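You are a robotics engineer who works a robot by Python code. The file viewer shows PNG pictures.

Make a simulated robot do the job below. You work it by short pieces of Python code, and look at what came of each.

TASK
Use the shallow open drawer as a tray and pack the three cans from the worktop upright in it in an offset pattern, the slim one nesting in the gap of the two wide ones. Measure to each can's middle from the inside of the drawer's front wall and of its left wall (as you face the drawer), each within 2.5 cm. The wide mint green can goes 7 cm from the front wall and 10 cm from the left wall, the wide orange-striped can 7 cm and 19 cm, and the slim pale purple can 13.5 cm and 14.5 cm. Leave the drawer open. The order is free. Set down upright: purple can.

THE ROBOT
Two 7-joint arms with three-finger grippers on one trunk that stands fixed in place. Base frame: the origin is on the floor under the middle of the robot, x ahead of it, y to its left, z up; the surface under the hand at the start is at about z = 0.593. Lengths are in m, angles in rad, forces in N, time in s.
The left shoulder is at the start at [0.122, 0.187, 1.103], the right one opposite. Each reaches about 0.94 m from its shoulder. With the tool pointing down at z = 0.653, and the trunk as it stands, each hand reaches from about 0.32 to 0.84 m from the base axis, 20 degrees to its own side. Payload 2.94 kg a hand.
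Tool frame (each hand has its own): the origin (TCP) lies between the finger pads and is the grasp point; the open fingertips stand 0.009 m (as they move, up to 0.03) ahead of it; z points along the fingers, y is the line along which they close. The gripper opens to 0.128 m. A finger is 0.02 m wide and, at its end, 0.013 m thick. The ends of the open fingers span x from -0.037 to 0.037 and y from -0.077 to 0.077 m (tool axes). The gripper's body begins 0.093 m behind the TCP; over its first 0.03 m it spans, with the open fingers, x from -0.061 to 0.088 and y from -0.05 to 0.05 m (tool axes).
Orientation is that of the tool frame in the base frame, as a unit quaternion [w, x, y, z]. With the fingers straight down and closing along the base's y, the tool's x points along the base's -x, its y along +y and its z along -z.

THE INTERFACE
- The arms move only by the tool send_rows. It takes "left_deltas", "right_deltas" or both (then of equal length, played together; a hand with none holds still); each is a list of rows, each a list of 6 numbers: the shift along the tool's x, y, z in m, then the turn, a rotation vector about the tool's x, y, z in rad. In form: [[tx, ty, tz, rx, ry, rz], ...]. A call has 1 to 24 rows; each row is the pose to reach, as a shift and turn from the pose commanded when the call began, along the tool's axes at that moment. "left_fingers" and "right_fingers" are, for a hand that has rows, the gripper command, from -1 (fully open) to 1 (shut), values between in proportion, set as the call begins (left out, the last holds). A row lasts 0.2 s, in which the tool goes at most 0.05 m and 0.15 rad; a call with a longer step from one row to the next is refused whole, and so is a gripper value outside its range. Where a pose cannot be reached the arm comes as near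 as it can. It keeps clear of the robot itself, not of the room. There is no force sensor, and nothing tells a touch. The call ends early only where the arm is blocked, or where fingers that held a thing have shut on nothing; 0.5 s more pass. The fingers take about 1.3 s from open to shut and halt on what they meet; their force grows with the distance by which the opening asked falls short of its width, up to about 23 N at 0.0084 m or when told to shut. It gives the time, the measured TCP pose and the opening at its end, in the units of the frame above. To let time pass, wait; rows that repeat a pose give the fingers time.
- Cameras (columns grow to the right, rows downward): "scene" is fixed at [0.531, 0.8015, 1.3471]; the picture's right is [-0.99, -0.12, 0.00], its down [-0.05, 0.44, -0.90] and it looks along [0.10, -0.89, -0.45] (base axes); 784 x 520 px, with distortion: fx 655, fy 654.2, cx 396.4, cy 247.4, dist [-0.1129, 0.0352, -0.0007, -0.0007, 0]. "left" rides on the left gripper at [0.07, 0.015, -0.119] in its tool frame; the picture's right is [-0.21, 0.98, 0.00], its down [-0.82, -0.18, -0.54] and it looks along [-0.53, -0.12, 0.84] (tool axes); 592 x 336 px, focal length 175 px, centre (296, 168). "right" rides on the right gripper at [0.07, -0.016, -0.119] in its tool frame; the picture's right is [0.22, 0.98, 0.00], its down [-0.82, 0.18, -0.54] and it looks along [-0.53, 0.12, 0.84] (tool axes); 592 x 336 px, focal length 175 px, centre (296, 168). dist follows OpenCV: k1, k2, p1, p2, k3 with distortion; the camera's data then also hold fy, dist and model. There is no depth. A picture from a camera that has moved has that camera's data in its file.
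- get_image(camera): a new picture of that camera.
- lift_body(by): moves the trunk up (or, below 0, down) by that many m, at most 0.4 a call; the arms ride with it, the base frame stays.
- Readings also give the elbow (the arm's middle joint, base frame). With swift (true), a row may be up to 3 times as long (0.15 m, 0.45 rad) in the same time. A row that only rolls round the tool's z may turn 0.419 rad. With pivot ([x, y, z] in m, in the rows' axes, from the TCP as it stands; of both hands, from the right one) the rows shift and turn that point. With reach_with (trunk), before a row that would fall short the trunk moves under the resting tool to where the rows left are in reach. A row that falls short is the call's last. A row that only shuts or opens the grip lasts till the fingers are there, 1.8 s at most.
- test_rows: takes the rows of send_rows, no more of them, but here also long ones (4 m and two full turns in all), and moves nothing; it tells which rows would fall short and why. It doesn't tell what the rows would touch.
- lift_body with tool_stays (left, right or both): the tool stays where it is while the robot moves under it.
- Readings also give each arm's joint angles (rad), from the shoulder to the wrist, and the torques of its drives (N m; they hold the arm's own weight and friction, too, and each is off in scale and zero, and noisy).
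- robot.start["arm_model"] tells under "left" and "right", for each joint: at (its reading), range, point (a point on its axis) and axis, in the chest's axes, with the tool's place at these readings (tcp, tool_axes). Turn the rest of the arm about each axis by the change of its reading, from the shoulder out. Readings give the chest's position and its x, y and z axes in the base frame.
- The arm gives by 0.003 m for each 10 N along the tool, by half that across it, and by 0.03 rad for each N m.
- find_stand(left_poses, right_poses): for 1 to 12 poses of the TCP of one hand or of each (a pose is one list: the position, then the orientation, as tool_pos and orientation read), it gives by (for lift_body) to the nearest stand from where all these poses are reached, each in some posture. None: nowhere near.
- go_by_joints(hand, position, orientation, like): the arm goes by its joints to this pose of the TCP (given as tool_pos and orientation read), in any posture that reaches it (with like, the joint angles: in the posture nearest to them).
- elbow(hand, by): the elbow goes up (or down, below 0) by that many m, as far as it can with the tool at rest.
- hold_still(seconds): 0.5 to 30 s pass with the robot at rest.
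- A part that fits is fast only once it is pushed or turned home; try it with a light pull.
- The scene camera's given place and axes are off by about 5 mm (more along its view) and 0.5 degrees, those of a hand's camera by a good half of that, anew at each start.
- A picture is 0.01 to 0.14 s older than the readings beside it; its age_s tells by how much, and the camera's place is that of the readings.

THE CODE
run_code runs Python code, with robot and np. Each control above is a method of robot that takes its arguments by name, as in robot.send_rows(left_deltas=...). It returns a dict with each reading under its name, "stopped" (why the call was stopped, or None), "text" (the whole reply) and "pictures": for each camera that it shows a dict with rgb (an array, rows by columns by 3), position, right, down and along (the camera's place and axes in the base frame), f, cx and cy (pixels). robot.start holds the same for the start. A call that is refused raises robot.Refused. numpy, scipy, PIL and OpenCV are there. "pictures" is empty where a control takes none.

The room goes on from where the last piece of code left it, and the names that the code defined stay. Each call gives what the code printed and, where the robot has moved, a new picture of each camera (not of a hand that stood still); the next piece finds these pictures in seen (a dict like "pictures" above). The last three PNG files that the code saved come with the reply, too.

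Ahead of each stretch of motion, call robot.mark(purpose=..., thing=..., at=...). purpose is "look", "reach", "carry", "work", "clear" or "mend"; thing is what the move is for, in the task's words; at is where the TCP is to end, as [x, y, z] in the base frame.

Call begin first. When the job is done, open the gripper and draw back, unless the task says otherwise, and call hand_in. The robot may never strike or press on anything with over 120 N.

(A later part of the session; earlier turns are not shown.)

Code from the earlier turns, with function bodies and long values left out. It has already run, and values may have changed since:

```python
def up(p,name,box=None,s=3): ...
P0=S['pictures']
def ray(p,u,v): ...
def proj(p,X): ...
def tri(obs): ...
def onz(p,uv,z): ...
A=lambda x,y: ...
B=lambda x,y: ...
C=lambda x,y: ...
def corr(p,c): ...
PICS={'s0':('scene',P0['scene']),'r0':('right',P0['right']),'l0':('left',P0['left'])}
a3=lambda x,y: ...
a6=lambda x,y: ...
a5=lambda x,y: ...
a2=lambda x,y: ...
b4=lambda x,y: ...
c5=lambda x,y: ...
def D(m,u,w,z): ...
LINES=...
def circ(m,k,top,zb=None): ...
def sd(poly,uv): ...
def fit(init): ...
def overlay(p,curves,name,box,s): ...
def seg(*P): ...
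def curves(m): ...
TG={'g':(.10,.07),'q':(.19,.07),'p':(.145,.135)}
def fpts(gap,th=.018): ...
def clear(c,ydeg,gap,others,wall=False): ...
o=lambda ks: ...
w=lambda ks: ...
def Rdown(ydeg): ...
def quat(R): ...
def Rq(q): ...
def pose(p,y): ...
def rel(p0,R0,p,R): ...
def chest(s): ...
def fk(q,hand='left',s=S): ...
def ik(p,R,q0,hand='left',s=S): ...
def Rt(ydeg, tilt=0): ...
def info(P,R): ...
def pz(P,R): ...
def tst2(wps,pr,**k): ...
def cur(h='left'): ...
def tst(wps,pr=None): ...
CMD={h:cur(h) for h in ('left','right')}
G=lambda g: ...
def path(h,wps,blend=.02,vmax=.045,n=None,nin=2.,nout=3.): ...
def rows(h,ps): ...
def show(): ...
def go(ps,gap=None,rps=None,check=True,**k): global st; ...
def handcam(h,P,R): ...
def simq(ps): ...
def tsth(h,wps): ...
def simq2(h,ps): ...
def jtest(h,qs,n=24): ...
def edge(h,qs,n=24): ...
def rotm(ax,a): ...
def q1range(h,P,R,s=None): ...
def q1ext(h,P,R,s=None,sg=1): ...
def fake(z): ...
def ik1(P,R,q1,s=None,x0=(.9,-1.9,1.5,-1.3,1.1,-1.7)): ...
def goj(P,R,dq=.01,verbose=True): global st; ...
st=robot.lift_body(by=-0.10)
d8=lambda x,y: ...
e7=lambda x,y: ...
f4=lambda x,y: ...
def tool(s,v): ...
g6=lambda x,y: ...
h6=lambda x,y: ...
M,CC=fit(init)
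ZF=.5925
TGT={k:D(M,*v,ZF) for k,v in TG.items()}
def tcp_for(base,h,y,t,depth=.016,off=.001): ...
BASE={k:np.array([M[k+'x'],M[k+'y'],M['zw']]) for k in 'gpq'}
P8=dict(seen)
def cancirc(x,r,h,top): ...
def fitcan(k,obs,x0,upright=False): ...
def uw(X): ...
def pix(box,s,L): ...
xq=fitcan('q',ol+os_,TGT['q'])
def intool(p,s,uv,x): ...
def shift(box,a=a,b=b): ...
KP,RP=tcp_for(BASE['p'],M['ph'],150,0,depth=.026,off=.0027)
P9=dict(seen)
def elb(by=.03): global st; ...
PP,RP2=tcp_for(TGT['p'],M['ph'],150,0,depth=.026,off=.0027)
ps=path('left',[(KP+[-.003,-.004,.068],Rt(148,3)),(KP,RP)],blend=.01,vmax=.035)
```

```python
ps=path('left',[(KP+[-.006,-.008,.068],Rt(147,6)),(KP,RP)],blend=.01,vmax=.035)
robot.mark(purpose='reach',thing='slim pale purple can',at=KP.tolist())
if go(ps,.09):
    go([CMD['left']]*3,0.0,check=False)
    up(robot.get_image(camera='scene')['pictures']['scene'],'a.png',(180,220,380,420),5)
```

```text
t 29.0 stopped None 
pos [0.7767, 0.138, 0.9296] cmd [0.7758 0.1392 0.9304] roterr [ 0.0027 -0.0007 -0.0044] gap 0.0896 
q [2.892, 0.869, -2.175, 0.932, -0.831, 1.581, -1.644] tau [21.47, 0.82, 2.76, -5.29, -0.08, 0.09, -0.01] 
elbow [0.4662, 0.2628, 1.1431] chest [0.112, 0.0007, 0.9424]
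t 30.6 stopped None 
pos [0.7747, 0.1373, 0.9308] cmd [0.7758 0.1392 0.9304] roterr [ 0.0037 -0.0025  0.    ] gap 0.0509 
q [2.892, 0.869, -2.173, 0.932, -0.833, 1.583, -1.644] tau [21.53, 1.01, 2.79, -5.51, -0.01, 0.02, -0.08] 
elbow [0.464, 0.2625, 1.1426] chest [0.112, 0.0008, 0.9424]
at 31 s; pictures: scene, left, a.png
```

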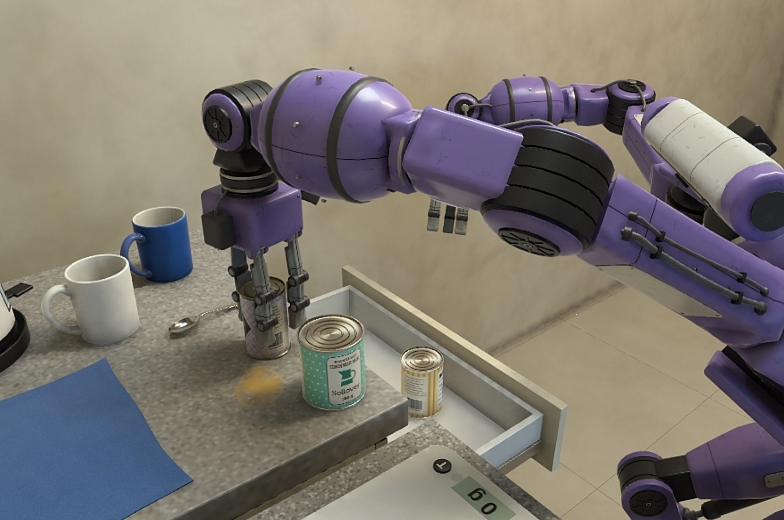

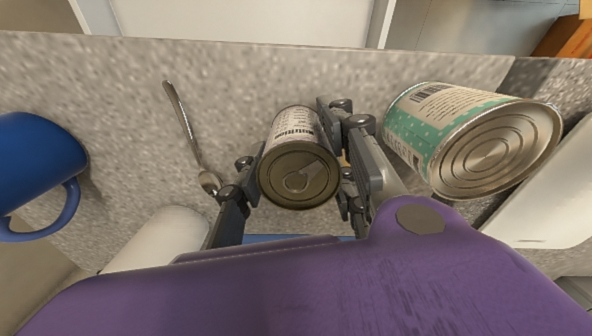

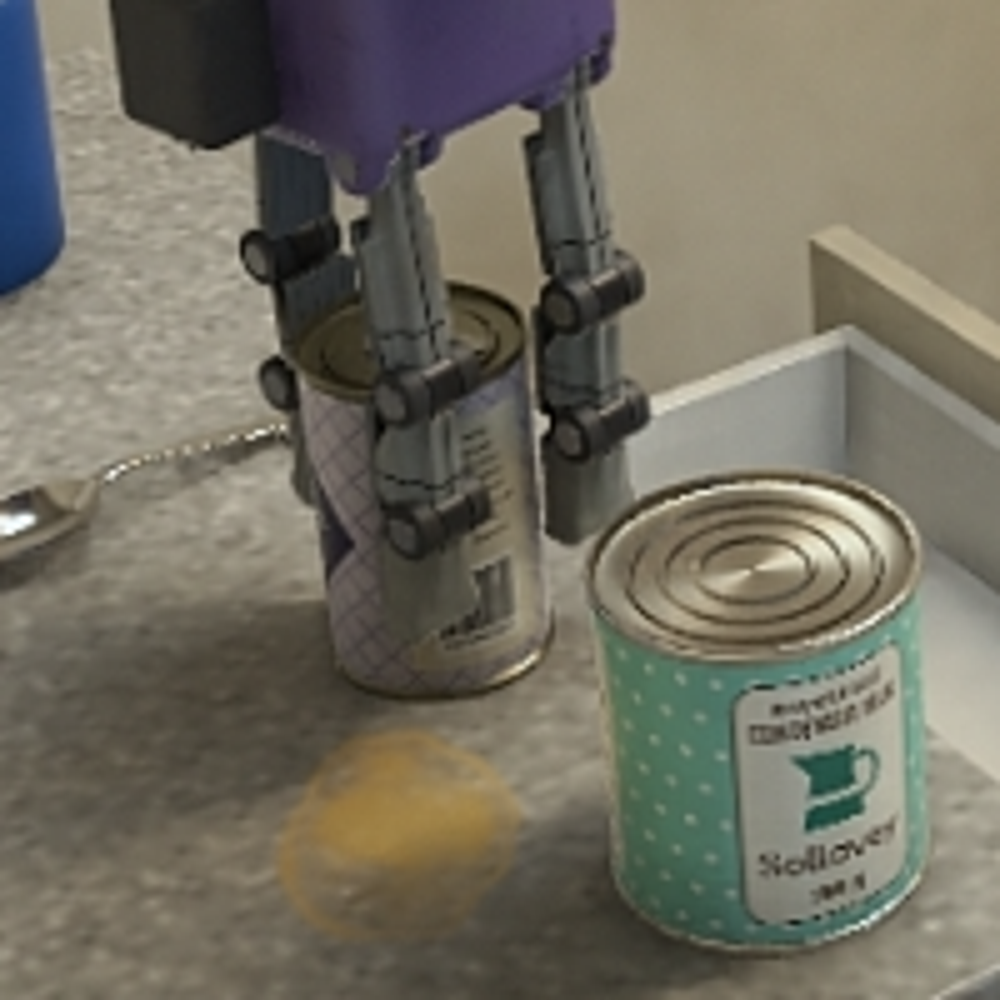

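```python
P10=dict(seen);S10=st
PICS['l8']=('left',P8['left']);k3=lambda x,y:('l8',(x/3-.5,y/3-.5))
LINES+=[(lambda m:(D(m,.1,0,m['zt']),D(m,m['W'],0,m['zt'])),[k3(890,0),k3(720,145),k3(385,430)]),
(lambda m:(D(m,0,.05,m['zf']),D(m,0,.45,m['zf'])),[k3(1455,5),k3(1335,490)]),
(lambda m:(D(m,0,.08,m['zt']),D(m,0,.45,m['zt'])),[k3(1725,0),k3(1420,515)])]
M,CC=fit(M)
TGT={k:D(M,*v,ZF) for k,v in TG.items()};print(TGT,'orange at',uw(xq))
PP,RP2=tcp_for(TGT['p'],M['ph'],150,0,depth=.026,off=.0027)
ps=path('left',[(KP+[-.006,-.006,.045],RP),([.635,.0,.968],RP),([PP[0]+.002,PP[1]+.002,.84],RP),(PP+[0,0,.035],RP)],blend=.018,vmax=.042,nin=2.5,nout=3.5)
print(len(ps),PP);print(np.array([np.r_[uw(p),p[2]] for p,_ in ps]))
robot.mark(purpose='carry',thing='slim pale purple can',at=PP.tolist())
go(ps)
```

```text
rms 0.9089295516099514 max 2.8048486952329768
{'ox': (0.4112, 0.0008), 'oy': (-0.0177, 0.001), 'th': (-0.7859, 0.0021), 'W': (0.5128, 0.0018), 'zt': (0.6592, 0.0012), 't': (0.0116, 0.0008), 'zp': (0.6882, 0.0015), 'tp': (0.0165, 0.0011), 'e': (0.0433, 0.0009), 'zw': (0.8692, 0.0012), 'cu': (-0.0442, 0.0012), 'cw': (0.2936, 0.001), 'zf': (0.5892, 0.0016), 'gx': (0.6744, 0.0006), 'gy': (0.2155, 0.0008), 'gr': (0.0373, 0.0003), 'gh': (0.0798, 0.0008), 'px': (0.7735, 0.0008), 'py': (0.1404, 0.0007), 'pr': (0.0286, 0.0002), 'ph': (0.0862, 0.0008), 'qx': (0.8224, 0.0008), 'qy': (0.2286, 0.0007), 'qr': (0.0371, 0.0003), 'qh': (0.1003, 0.0006), 'Tx': (0.5434, 0.0009), 'Ty': (0.3384, 0.0015), 'Tz': (0.885, 0.0019), 'kx': (0.5574, 0.001), 'ky': (0.2504, 0.0014), 'kz': (0.8671, 0.0014), 'tipz': (0.0164, 0.0018), 'padz': (-0.0148, 0.002), 'c1x': (0.9736, 0.0015), 'c1y': (0.1915, 0.0012), 'c2x': (0.7837, 0.0009), 'c2y': (0.3724, 0.0011)}
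{'scene': array([-0.0017, -0.0004, -0.0058,  0.0044,  0.0005,  0.003 ]), 'right': array([-0.0005,  0.0026, -0.    ,  0.0014,  0.0058, -0.0007]), 'left': array([ 0.0013,  0.0026,  0.0019, -0.0034,  0.0025,  0.0038])}
{'g': array([ 0.5314, -0.039 ,  0.5925]), 'q': array([ 0.595 , -0.1027,  0.5925]), 'p': array([ 0.6092, -0.0249,  0.5925])} orange at [0.1924 0.0713]
16 [ 0.6116 -0.0263  0.6527]
[[0.1467 0.3666 0.941 ]
 [0.1466 0.3587 0.9635]
 [0.1465 0.329  0.9738]
 [0.1463 0.29   0.9726]
 [0.1461 0.2508 0.9711]
 [0.1458 0.2117 0.9695]
 [0.1457 0.1773 0.9621]
 [0.1462 0.1617 0.9314]
 [0.1468 0.152  0.8934]
 [0.1473 0.1428 0.8553]
 [0.1476 0.1383 0.8166]
 [0.1476 0.1374 0.7774]
 [0.1476 0.1366 0.7382]
 [0.1476 0.1361 0.7102]
 [0.1476 0.1358 0.6933]
 [0.1476 0.1357 0.6877]]
t 34.2 stopped None 
pos [0.6118, -0.0259, 0.6866] cmd [ 0.6116 -0.0263  0.6877] roterr [ 0.0037 -0.0025 -0.0044] gap 0.0509 
q [2.85, 0.709, -2.285, 1.74, -0.988, 0.874, -0.93] tau [20.78, 4.75, 3.72, -4.09, -0.09, -0.05, 0.0] 
elbow [0.481, 0.2065, 1.1308] chest [0.1139, 0.0004, 0.9409]
at 34 s; pictures: scene, left
```

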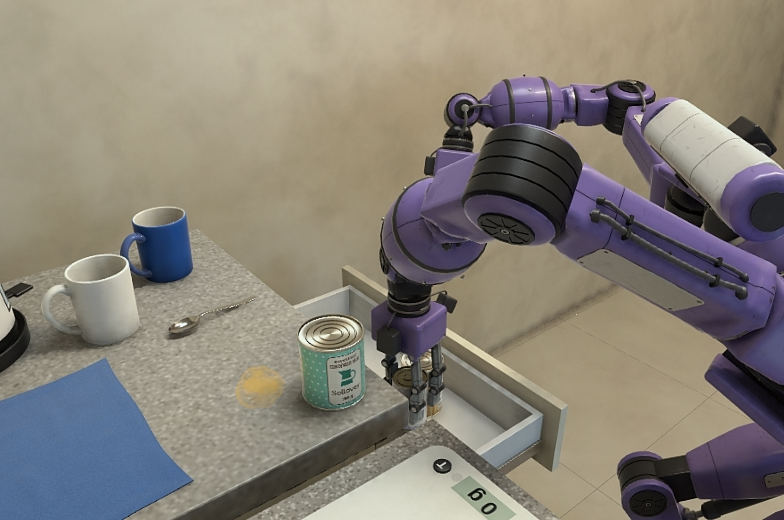

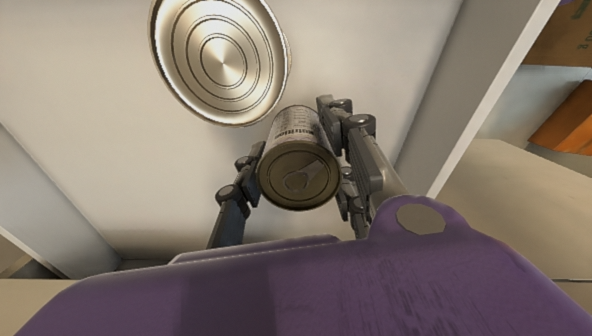

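```python
P11=dict(seen);S11=st
up(P11['left'],'a.png',(140,0,360,220),6)
up(P10['left'],'b.png',(240,70,570,220),5)
print(shift((256,140,340,212),P10['left']['rgb'].astype(float),P11['left']['rgb'].astype(float)))
```

```text
[ 0.06 -0.17]
at 34 s; pictures: a.png, b.png
```

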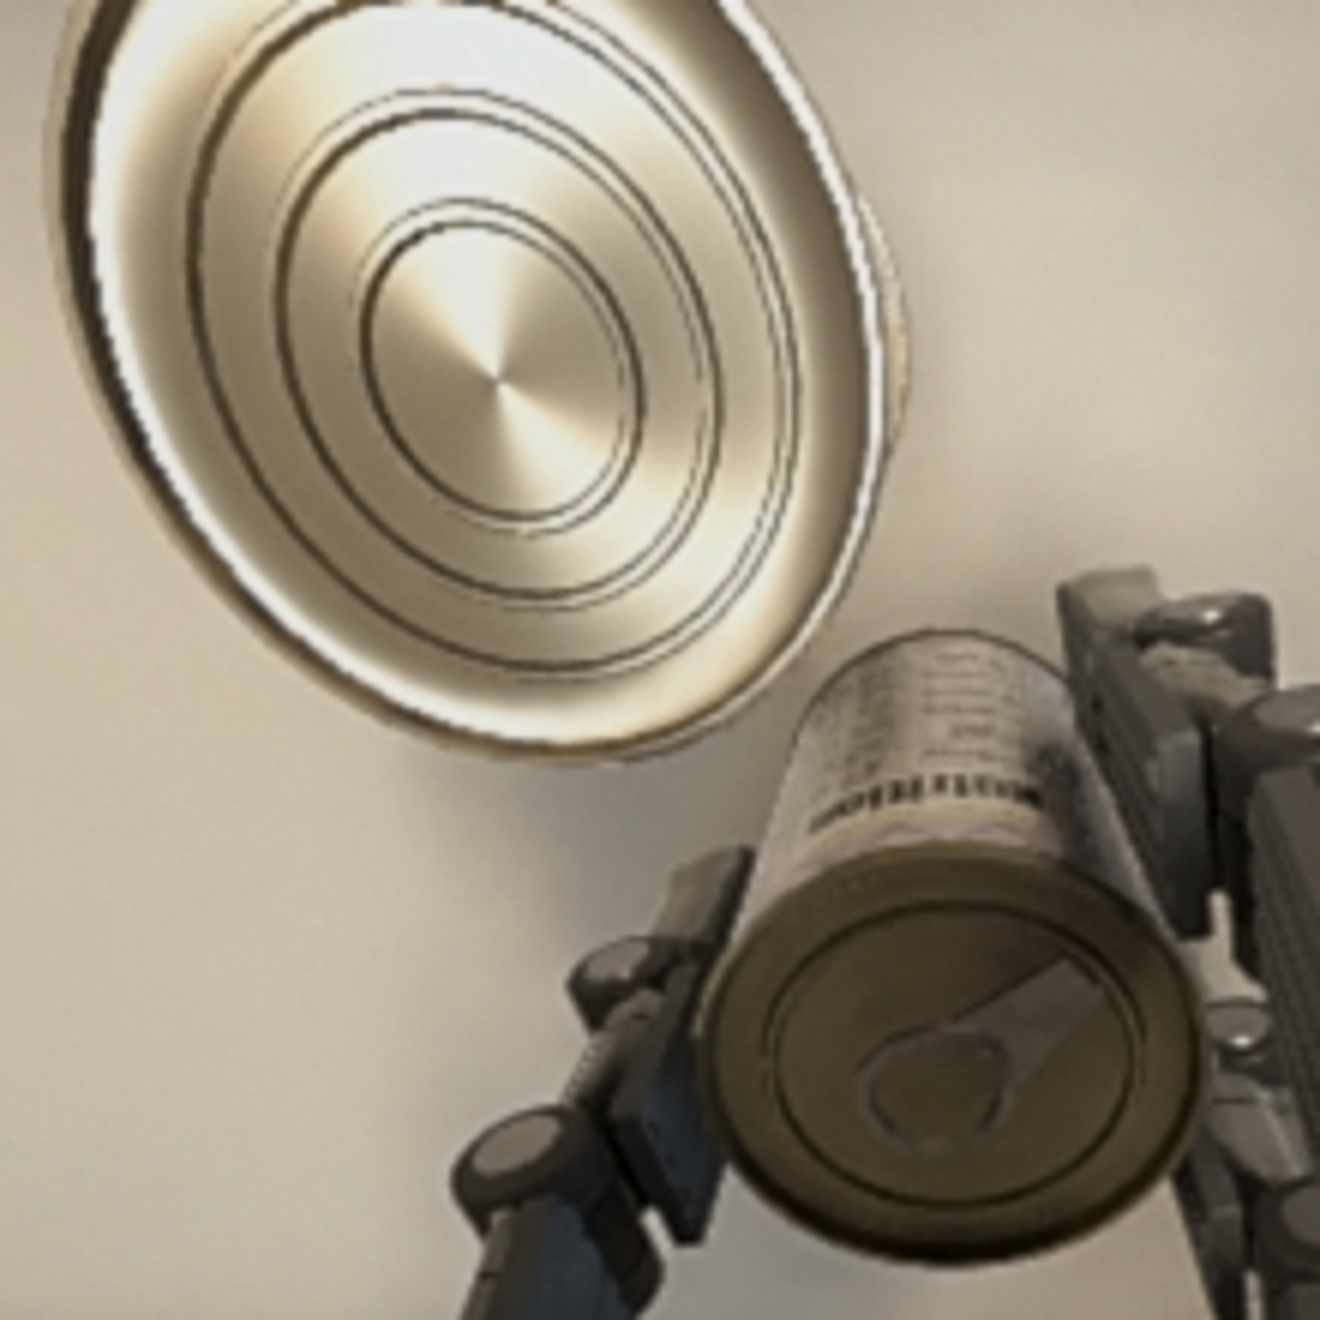

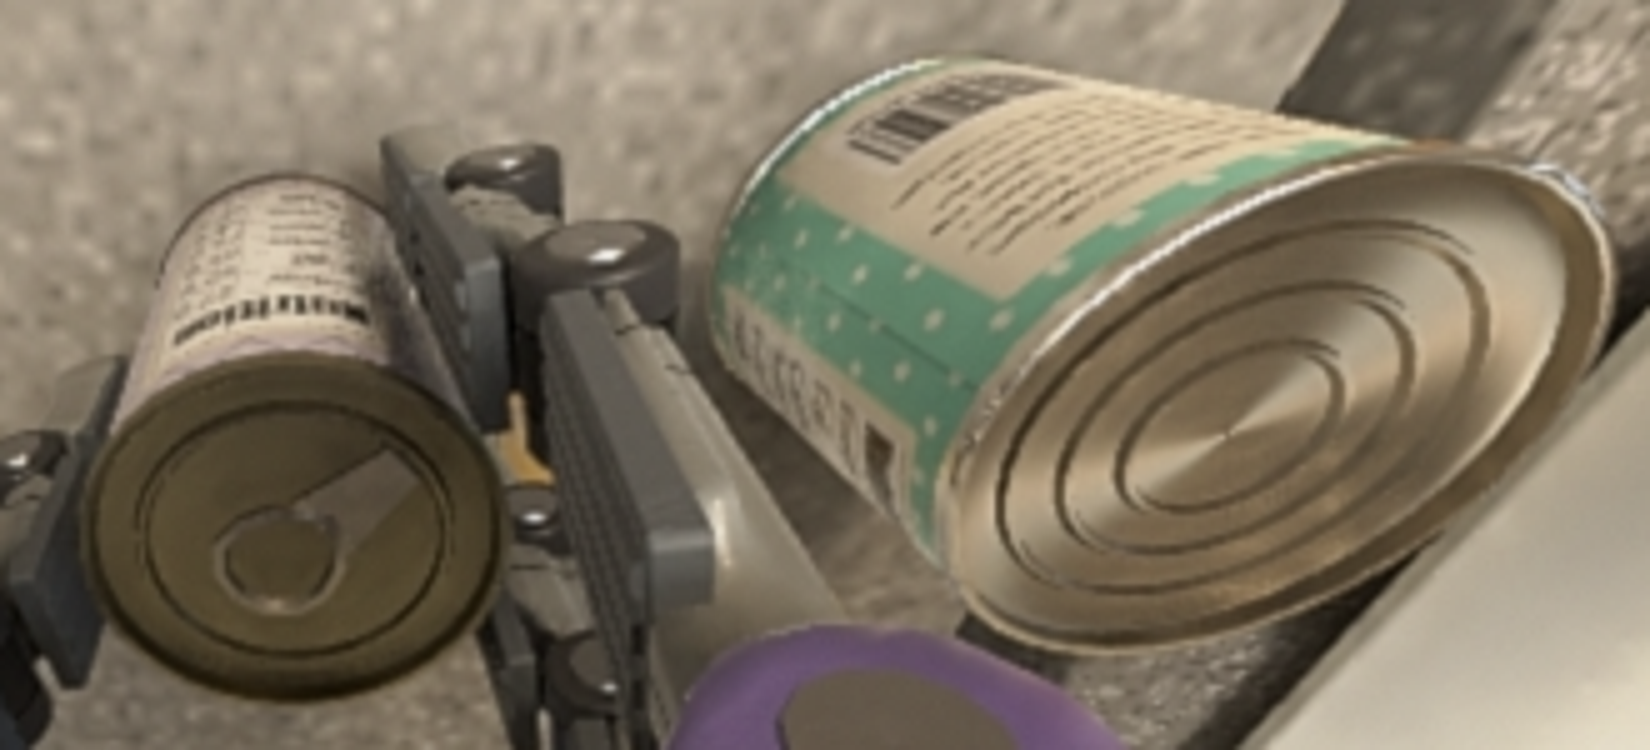

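```python
lc=corr(P11['left'],CC['left']);l10=corr(P10['left'],CC['left'])
xq2=fitcan('q',[(lc,1,pix((140,0),6,[(43,170),(62,5),(80,360),(200,580),(400,735),(560,768),(750,712),(850,580),(888,400),(850,190),(752,5)]))],TGT['q'],True)
xp=fitcan('p',[(lc,1,pix((140,0),6,[(697,1055),(950,842),(1212,1050),(950,1268),(775,905),(1135,900),(770,1205),(1135,1205)])),(lc,0,pix((140,0),6,[(950,628),(840,668),(1050,664)]))],TGT['p']+[0,0,.035],True)
xp0=fitcan('p',[(l10,1,pix((240,70),5,[(80,530),(295,353),(506,525),(295,706),(145,405),(445,402),(140,652),(445,652)])),(l10,0,pix((240,70),5,[(292,173),(200,207),(375,205)]))],BASE['p'],True)
xg0=fitcan('g',[(l10,1,pix((240,70),5,[(937,510),(1000,375),(1150,248),(1440,143),(1615,270),(1540,450),(1350,590),(1110,655),(970,600)])),(l10,0,pix((240,70),5,[(710,290),(750,185),(860,82),(950,55)]))],BASE['g'],True)
print('drop',xp[2]-xq2[2], 'dist',np.linalg.norm(xp[:2]-xq2[:2]))
```

```text
can q [ 0.596  -0.1022  0.5929] tilt deg [0.0004 0.0014] rms 0.41068470753905134 uw [0.1903 0.0711]
can p [ 0.609  -0.0241  0.6266] tilt deg [ 0.001  -0.0008] rms 0.2632241115479939 uw [0.1443 0.1354]
can p [0.7739 0.1395 0.8697] tilt deg [-0.0003  0.0005] rms 0.3119603586254452 uw [0.1451 0.3677]
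can g [0.6727 0.2144 0.871 ] tilt deg [0.0211 0.0094] rms 0.9456853669204294 uw [0.0206 0.3491]
drop 0.033704210691812064 dist 0.07911275264530518
at 34 s; pictures: none, as the robot has not moved
```

```python
PP=CMD['left'][0]-[0,0,.0345]
robot.mark(purpose='carry',thing='slim pale purple can',at=PP.tolist())
if go(path('left',[(PP,RP)],vmax=.014,nin=1.5,nout=3)):
    im=robot.get_image(camera='left')['pictures']['left']
    print(shift((256,140,340,212),P11['left']['rgb'].astype(float),im['rgb'].astype(float)))
    robot.mark(purpose='clear',thing='slim pale purple can',at=(PP+[0,0,.1]).tolist())
    go([CMD['left']],.10,check=False)
```

```text
t 35.7 stopped None 
pos [0.6122, -0.0268, 0.6524] cmd [ 0.6116 -0.0263  0.6532] roterr [ 0.0037 -0.0025 -0.0044] gap 0.0509 
q [2.815, 0.661, -2.334, 1.726, -0.993, 0.796, -0.927] tau [19.48, 4.78, 3.43, -3.99, 0.06, -0.02, -0.13] 
elbow [0.4872, 0.1938, 1.1174] chest [0.1139, 0.0004, 0.9412]
[0.05 0.07]
t 36.6 stopped None 
pos [0.6122, -0.0269, 0.6522] cmd [ 0.6116 -0.0263  0.6532] roterr [ 0.0037 -0.0025 -0.0044] gap 0.0996 
q [2.813, 0.661, -2.332, 1.726, -0.995, 0.796, -0.927] tau [19.75, 4.34, 2.68, -3.46, -0.02, -0.02, -0.01] 
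elbow [0.4894, 0.1939, 1.1145] chest [0.1139, 0.0004, 0.9411]
at 37 s; pictures: scene, left
```

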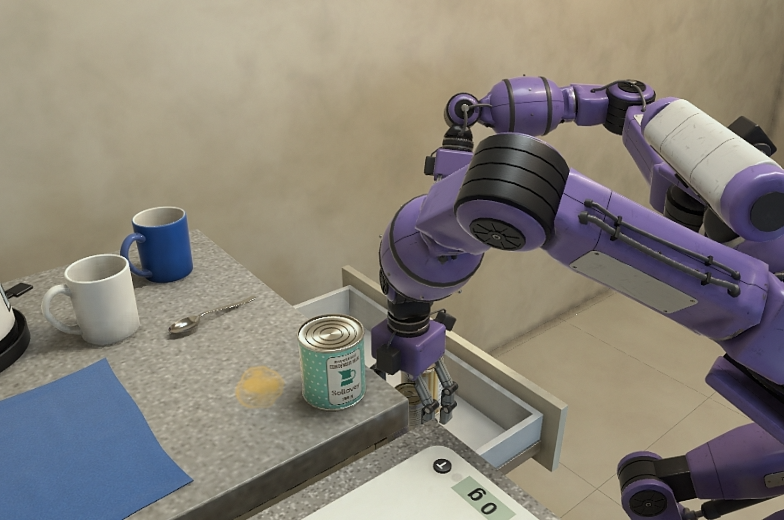

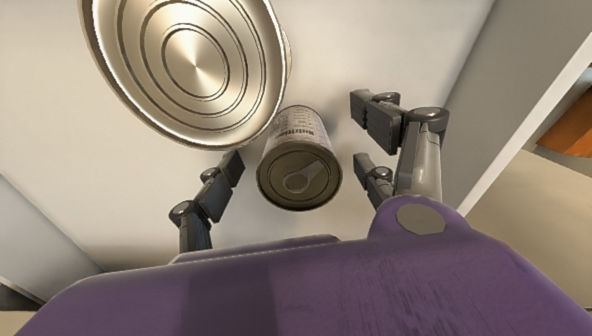

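```python
P12=dict(seen);S12=st
print(shift((256,140,340,212),P11['left']['rgb'].astype(float),P12['left']['rgb'].astype(float)))
_f=fpts
def fpts(gap,th=.023): return _f(gap,th)
for y in range(78,104,3): print(y,clear(TGT['g'],y,.082,[(xq2,.037),(xp,.0286)],1))
KG,RGr=tcp_for(np.r_[(xg0[:2]+[M['gx'],M['gy']])/2,.870],.0798,100,0,depth=.025,off=.002)
PG,RG2=tcp_for(TGT['g']+[0,0,.0004],.0798,90,0,depth=.025,off=.002)
print(KG,PG,q1ext('left',PG,RG2),ik1(KG+[0,0,.065],RGr,2.87),ik1(KG,RGr,2.87))
for q1 in (2.813,2.87): print(fk(ik1(*CMD['left'],q1)[0],'left',st)[2][3])
```

```text
[0.09 0.25]
78 [28  6  9]
81 [26  8 10]
84 [23 10 12]
87 [20 12 14]
90 [17 14 16]
93 [13 16 18]
96 [10 19 20]
99 [ 6 21 22]
102 [ 3 24 25]
[0.6739 0.213  0.9248] [ 0.5314 -0.041   0.6477] [ 2.97  0.54 -2.44  1.96 -0.96  0.58 -1.8 ] (array([ 2.87  ,  1.2771, -1.7015,  1.3646, -1.1298,  1.8407, -2.2843]), np.float64(1.9651025438316322e-10)) (array([ 2.87  ,  1.3192, -1.8512,  1.4989, -1.1141,  1.6657, -2.2652]), np.float64(5.2542222179666825e-11))
[0.4889 0.1967 1.1129]
[0.4808 0.1753 1.1282]
at 37 s; pictures: none, as the robot has not moved
```

```python
robot.mark(purpose='reach',thing='wide mint green can',at=KG.tolist())
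elb(.016)
Pc,Rc=CMD['left']
ps=path('left',[(Pc+[0,0,.10],Rc),([.612,.03,.975],Rt(118,0)),(KG+[0,0,.07],RGr),(KG,RGr)],blend=.016,vmax=.045,nout=3.5)
print(len(ps));print(np.array([p for p,_ in ps])[-9:])
if not st['stopped'] and go(ps,.102):
    go([CMD['left']]*3,0.0,check=False)
```

```text
t 37.2 stopped None 
pos [0.6113, -0.0281, 0.6522] cmd [ 0.6116 -0.0263  0.6532] roterr [ 0.0027 -0.0007 -0.0044] gap 0.0996 
q [2.861, 0.613, -2.412, 1.724, -0.894, 0.738, -0.988] tau [19.94, 5.26, 2.39, -3.91, 0.06, 0.03, -0.06] 
elbow [0.4814, 0.1767, 1.1262] chest [0.1136, 0.0001, 0.9408]
16
[[0.6126 0.0284 0.9614]
 [0.6222 0.06   0.9781]
 [0.6361 0.1014 0.9827]
 [0.6502 0.1428 0.9872]
 [0.6641 0.1841 0.9915]
 [0.6733 0.2113 0.9794]
 [0.6739 0.213  0.9499]
 [0.6739 0.213  0.9311]
 [0.6739 0.213  0.9248]]
t 40.8 stopped None 
pos [0.6744, 0.2108, 0.9246] cmd [0.6739 0.213  0.9248] roterr [ 0.0016  0.0042 -0.0043] gap 0.1023 
q [2.836, 1.318, -1.803, 1.494, -1.131, 1.684, -2.262] tau [17.3, -2.58, 5.21, -3.25, 0.03, 0.1, -0.05] 
elbow [0.4017, 0.4061, 1.112] chest [0.1139, 0.0003, 0.9408]
t 42.2 stopped None 
pos [0.6745, 0.2107, 0.9248] cmd [0.6739 0.213  0.9248] roterr [ 0.0016  0.0042 -0.0063] gap 0.07 
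q [2.836, 1.318, -1.803, 1.494, -1.133, 1.686, -2.262] tau [15.85, -2.56, 4.67, -2.57, 0.04, 0.07, -0.05] 
elbow [0.4017, 0.4061, 1.112] chest [0.1138, 0.0004, 0.9408]
at 42 s; pictures: scene, left
```

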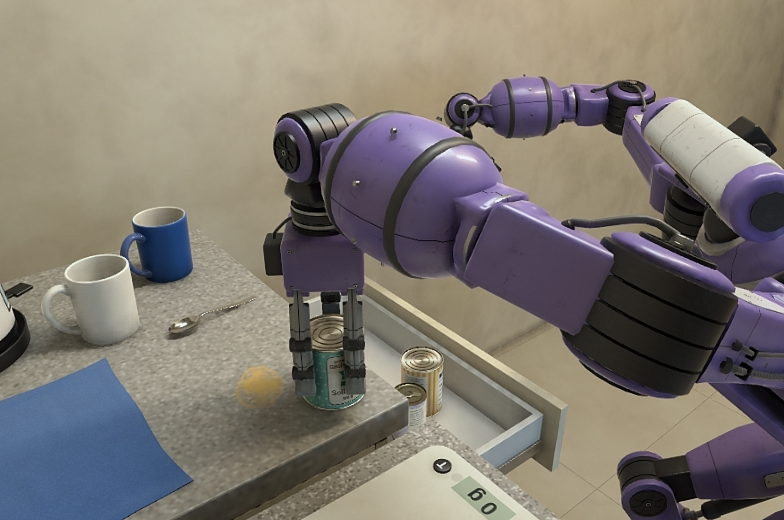

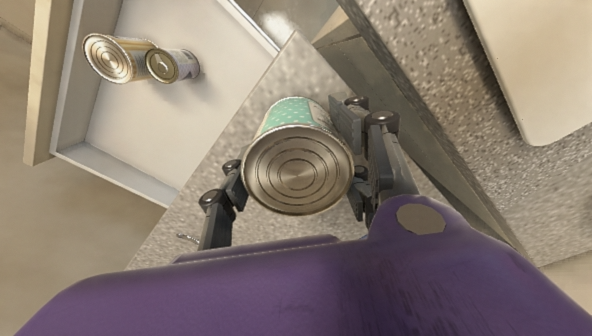

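```python
P13=dict(seen);S13=st
PG,RG2=tcp_for(TGT['g']+[0,0,.0004],.0798,91,0,depth=.025,off=.002)
robot.mark(purpose='carry',thing='wide mint green can',at=PG.tolist())
e=[fk(ik1(*CMD['left'],q1,None,st['left_joint angles'][1:])[0],'left',st)[2][3][2] for q1 in (2.836,2.895)]
elb(float(e[1]-e[0]))
ps=path('left',[(KG+[-.003,-.006,.045],RGr),([.56,.02,.962],Rt(93,0)),([PG[0],PG[1]+.001,.86],RG2),(PG+[0,0,.035],RG2)],blend=.018,vmax=.04,nin=2.5,nout=4)
print(len(ps))
if not st['stopped'] and go(ps):
    im=robot.get_image(camera='left')['pictures']['left']
    print(shift((245,125,355,215),P13['left']['rgb'].astype(float),im['rgb'].astype(float)))
    up(im,'a.png',(0,0,480,290),3)
```

```text
t 42.7 stopped None 
pos [0.6744, 0.2105, 0.9248] cmd [0.6739 0.213  0.9248] roterr [ 0.0016  0.0042 -0.0063] gap 0.07 
q [2.869, 1.311, -1.857, 1.492, -1.114, 1.665, -2.272] tau [15.94, -2.99, 4.64, -2.67, 0.34, 0.01, -0.06] 
elbow [0.4018, 0.4023, 1.1191] chest [0.1136, 0.0003, 0.941]
18
t 46.7 stopped None 
pos [0.5311, -0.0423, 0.681] cmd [ 0.5315 -0.041   0.6827] roterr [ 0.     -0.002  -0.0035] gap 0.07 
q [2.841, 0.742, -2.171, 1.981, -1.19, 0.867, -1.637] tau [19.82, 5.0, 4.4, -2.99, -0.08, 0.0, -0.02] 
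elbow [0.4813, 0.2181, 1.1309] chest [0.114, 0.0005, 0.9411]
[-0.19  0.07]
at 47 s; pictures: scene, left, a.png
```

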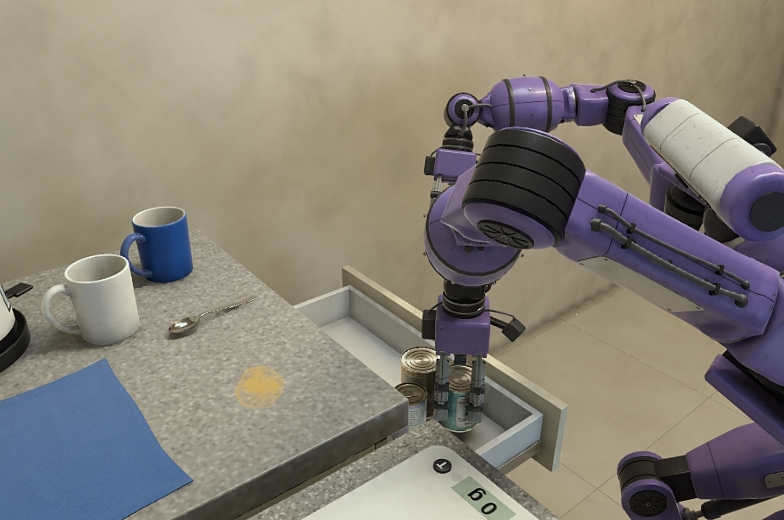

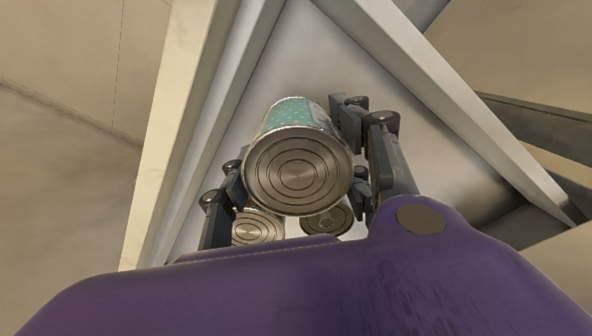

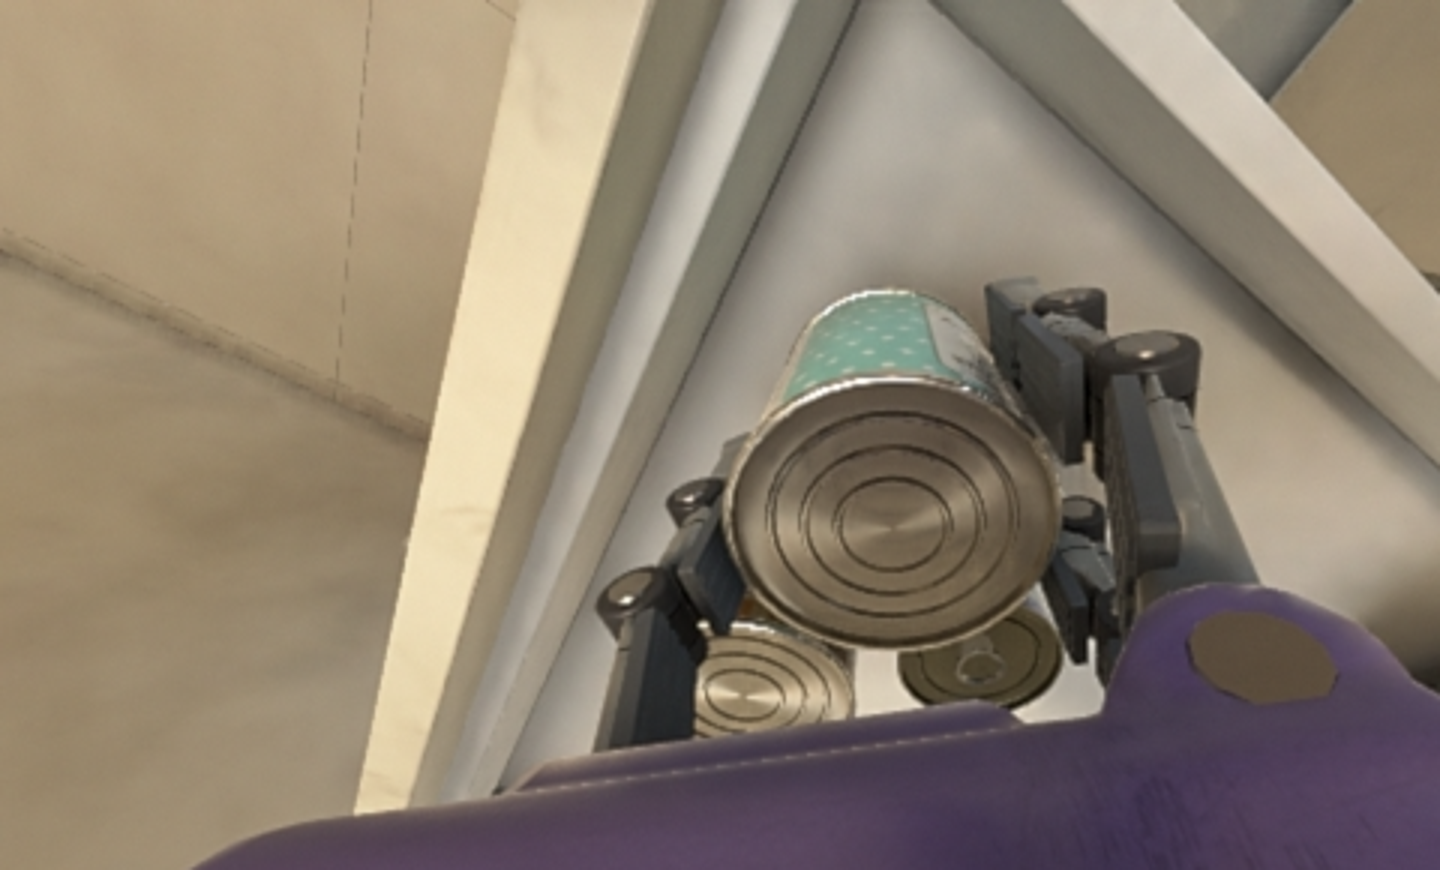

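```python
P14=dict(seen);S14=st
robot.mark(purpose='carry',thing='wide mint green can',at=PG.tolist())
if go(path('left',[(PG+[0,.0005,-.0003],RG2)],vmax=.014,nin=1.5,nout=3)):
    END=PG+[-.03,.02,.23]
    robot.mark(purpose='clear',thing='wide mint green can',at=END.tolist())
    if go([CMD['left']],.085,check=False) and st['left_finger_gap']>.081:
        go(path('left',[(PG+[0,.0005,.11],RG2),(END,RG2)],blend=.015,vmax=.04,nin=2.5,nout=2.5))
```

```text
t 48.0 stopped None 
pos [0.5312, -0.0419, 0.6487] cmd [ 0.5315 -0.0405  0.6474] roterr [ 0.004  -0.002  -0.0015] gap 0.07 
q [2.81, 0.686, -2.232, 1.965, -1.225, 0.789, -1.614] tau [19.16, 4.91, 3.54, -2.5, -0.12, -0.06, 0.0] 
elbow [0.4882, 0.1992, 1.1148] chest [0.1138, 0.0003, 0.9409]
t 49.0 stopped None 
pos [0.5311, -0.0409, 0.6465] cmd [ 0.5315 -0.0405  0.6474] roterr [ 0.004  -0.002   0.0005] gap 0.0844 
q [2.808, 0.688, -2.234, 1.967, -1.229, 0.787, -1.613] tau [18.25, 4.74, 3.45, -2.17, -0.01, 0.0, -0.06] 
elbow [0.4873, 0.2029, 1.1161] chest [0.1139, 0.0004, 0.9409]
t 51.2 stopped None 
pos [0.5004, -0.0228, 0.8765] cmd [ 0.5015 -0.021   0.8777] roterr [ 0.004  -0.004   0.0005] gap 0.0844 
q [2.817, 1.021, -1.59, 2.004, -1.063, 1.477, -1.613] tau [16.04, 1.79, 4.75, -4.08, 0.1, 0.12, -0.14] 
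elbow [0.4526, 0.3111, 1.1348] chest [0.1137, 0.0004, 0.9413]
at 51 s; pictures: scene, left
```

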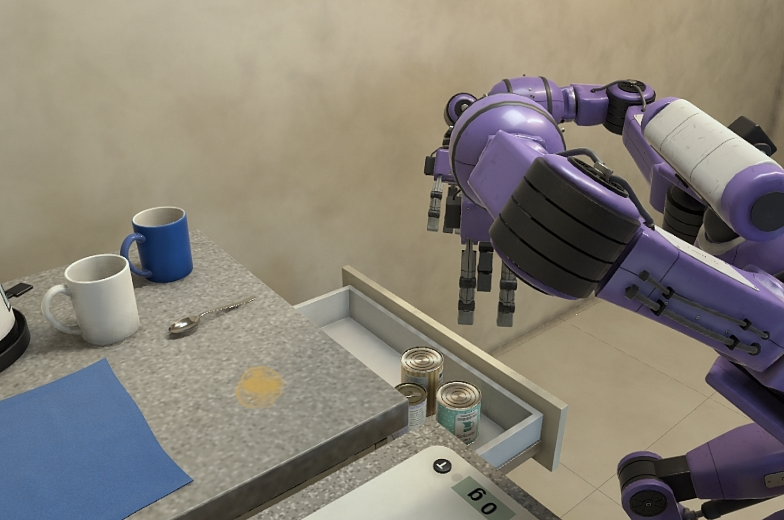

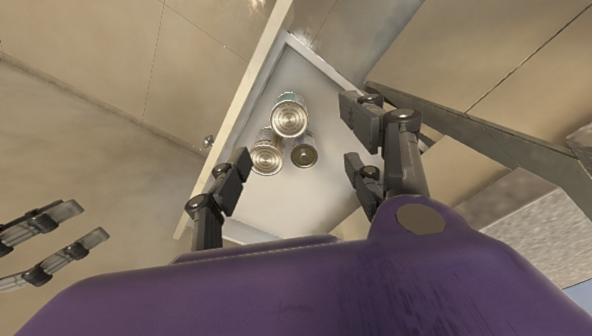

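```python
PF=dict(seen);lf=corr(PF['left'],CC['left']);sf=corr(PF['scene'],CC['scene'])
cv=curves(M)[6:8]+[cancirc(np.r_[TGT[k],0,0],M[k+'r'],M[k+'h'],1) for k in 'gqp']
overlay(lf,cv,'a.png',(200,15,390,200),6);overlay(sf,cv,'b.png',(370,320,580,480),6)
for k,uv in (('g',(289,119)),('q',(265,158.5)),('p',(304,156))): print(k,'hand cam',uw(onz(lf,uv,ZF+M[k+'h'])))
for k,uv in (('g',(459,395)),('q',(422,359))): print(k,'scene',uw(onz(sf,uv,ZF+M[k+'h'])))
b=PF['scene']['rgb'].astype(float);a=P0['scene']['rgb'].astype(float)
print('drawer',shift((510,385,574,475),a,b),'mugs',shift((44,250,140,346),a,b),shift((120,200,196,285),a,b))
```

```text
g hand cam [0.0985 0.0692]
q hand cam [0.1865 0.0686]
p hand cam [0.1452 0.1355]
g scene [0.0956 0.0714]
q scene [0.1868 0.0726]
drawer [-0.05 -0.03] mugs [-0.02  0.04] [0.02 0.01]
at 51 s; pictures: a.png, b.png
```

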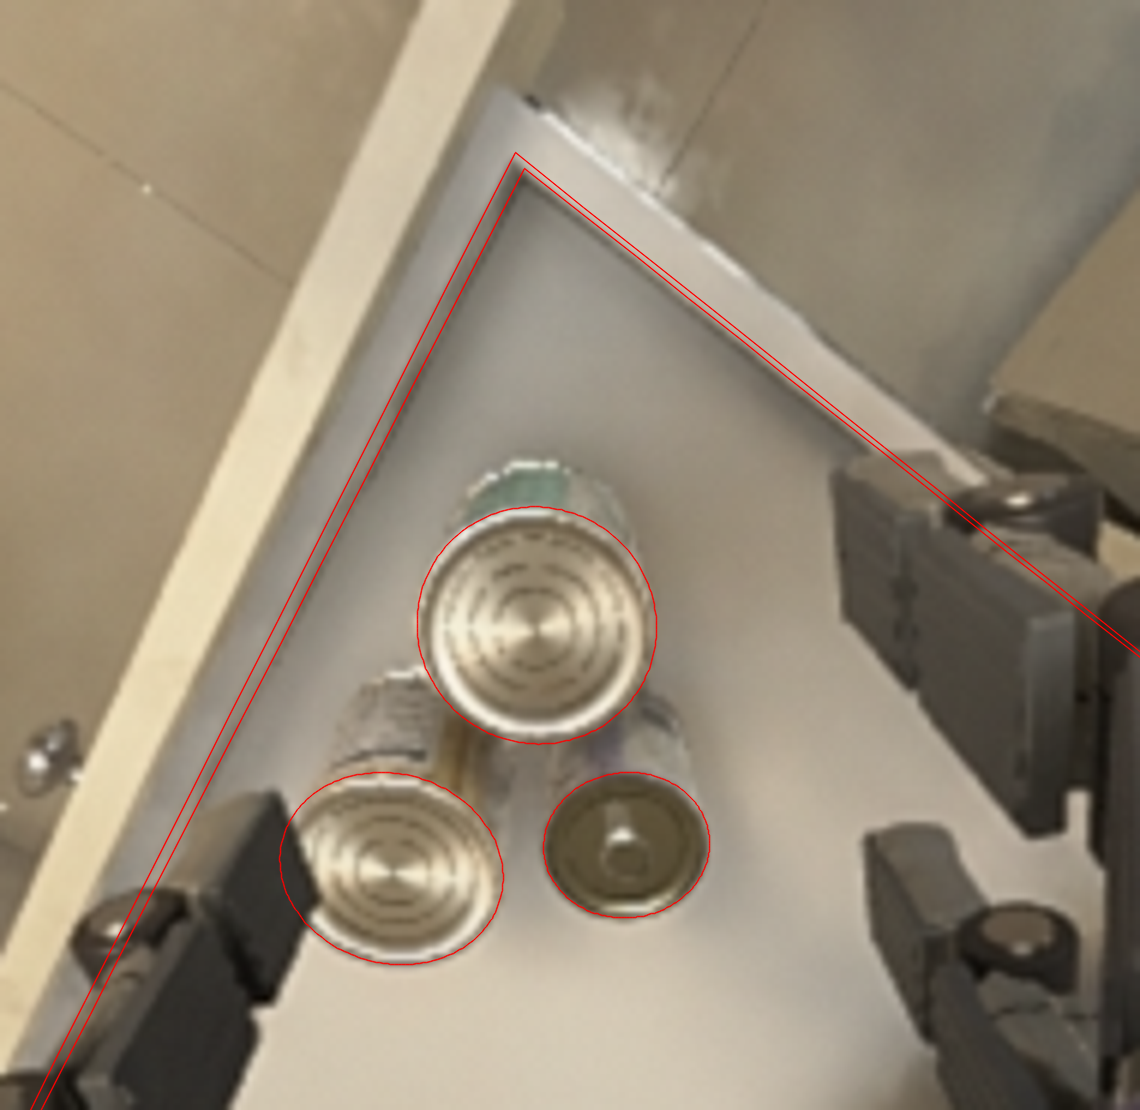

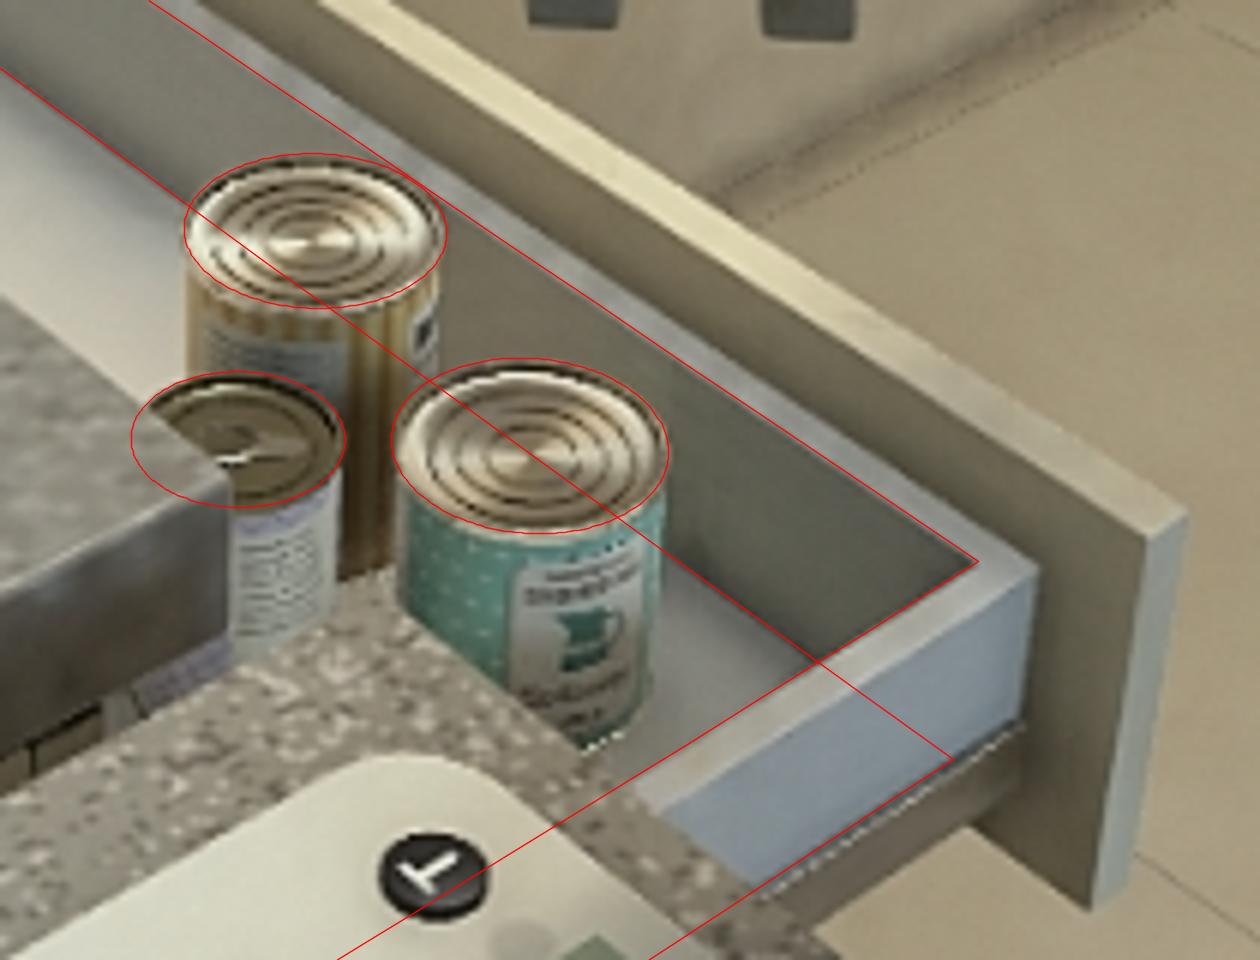

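Request:
hand_in()

```text
Handed in.
```

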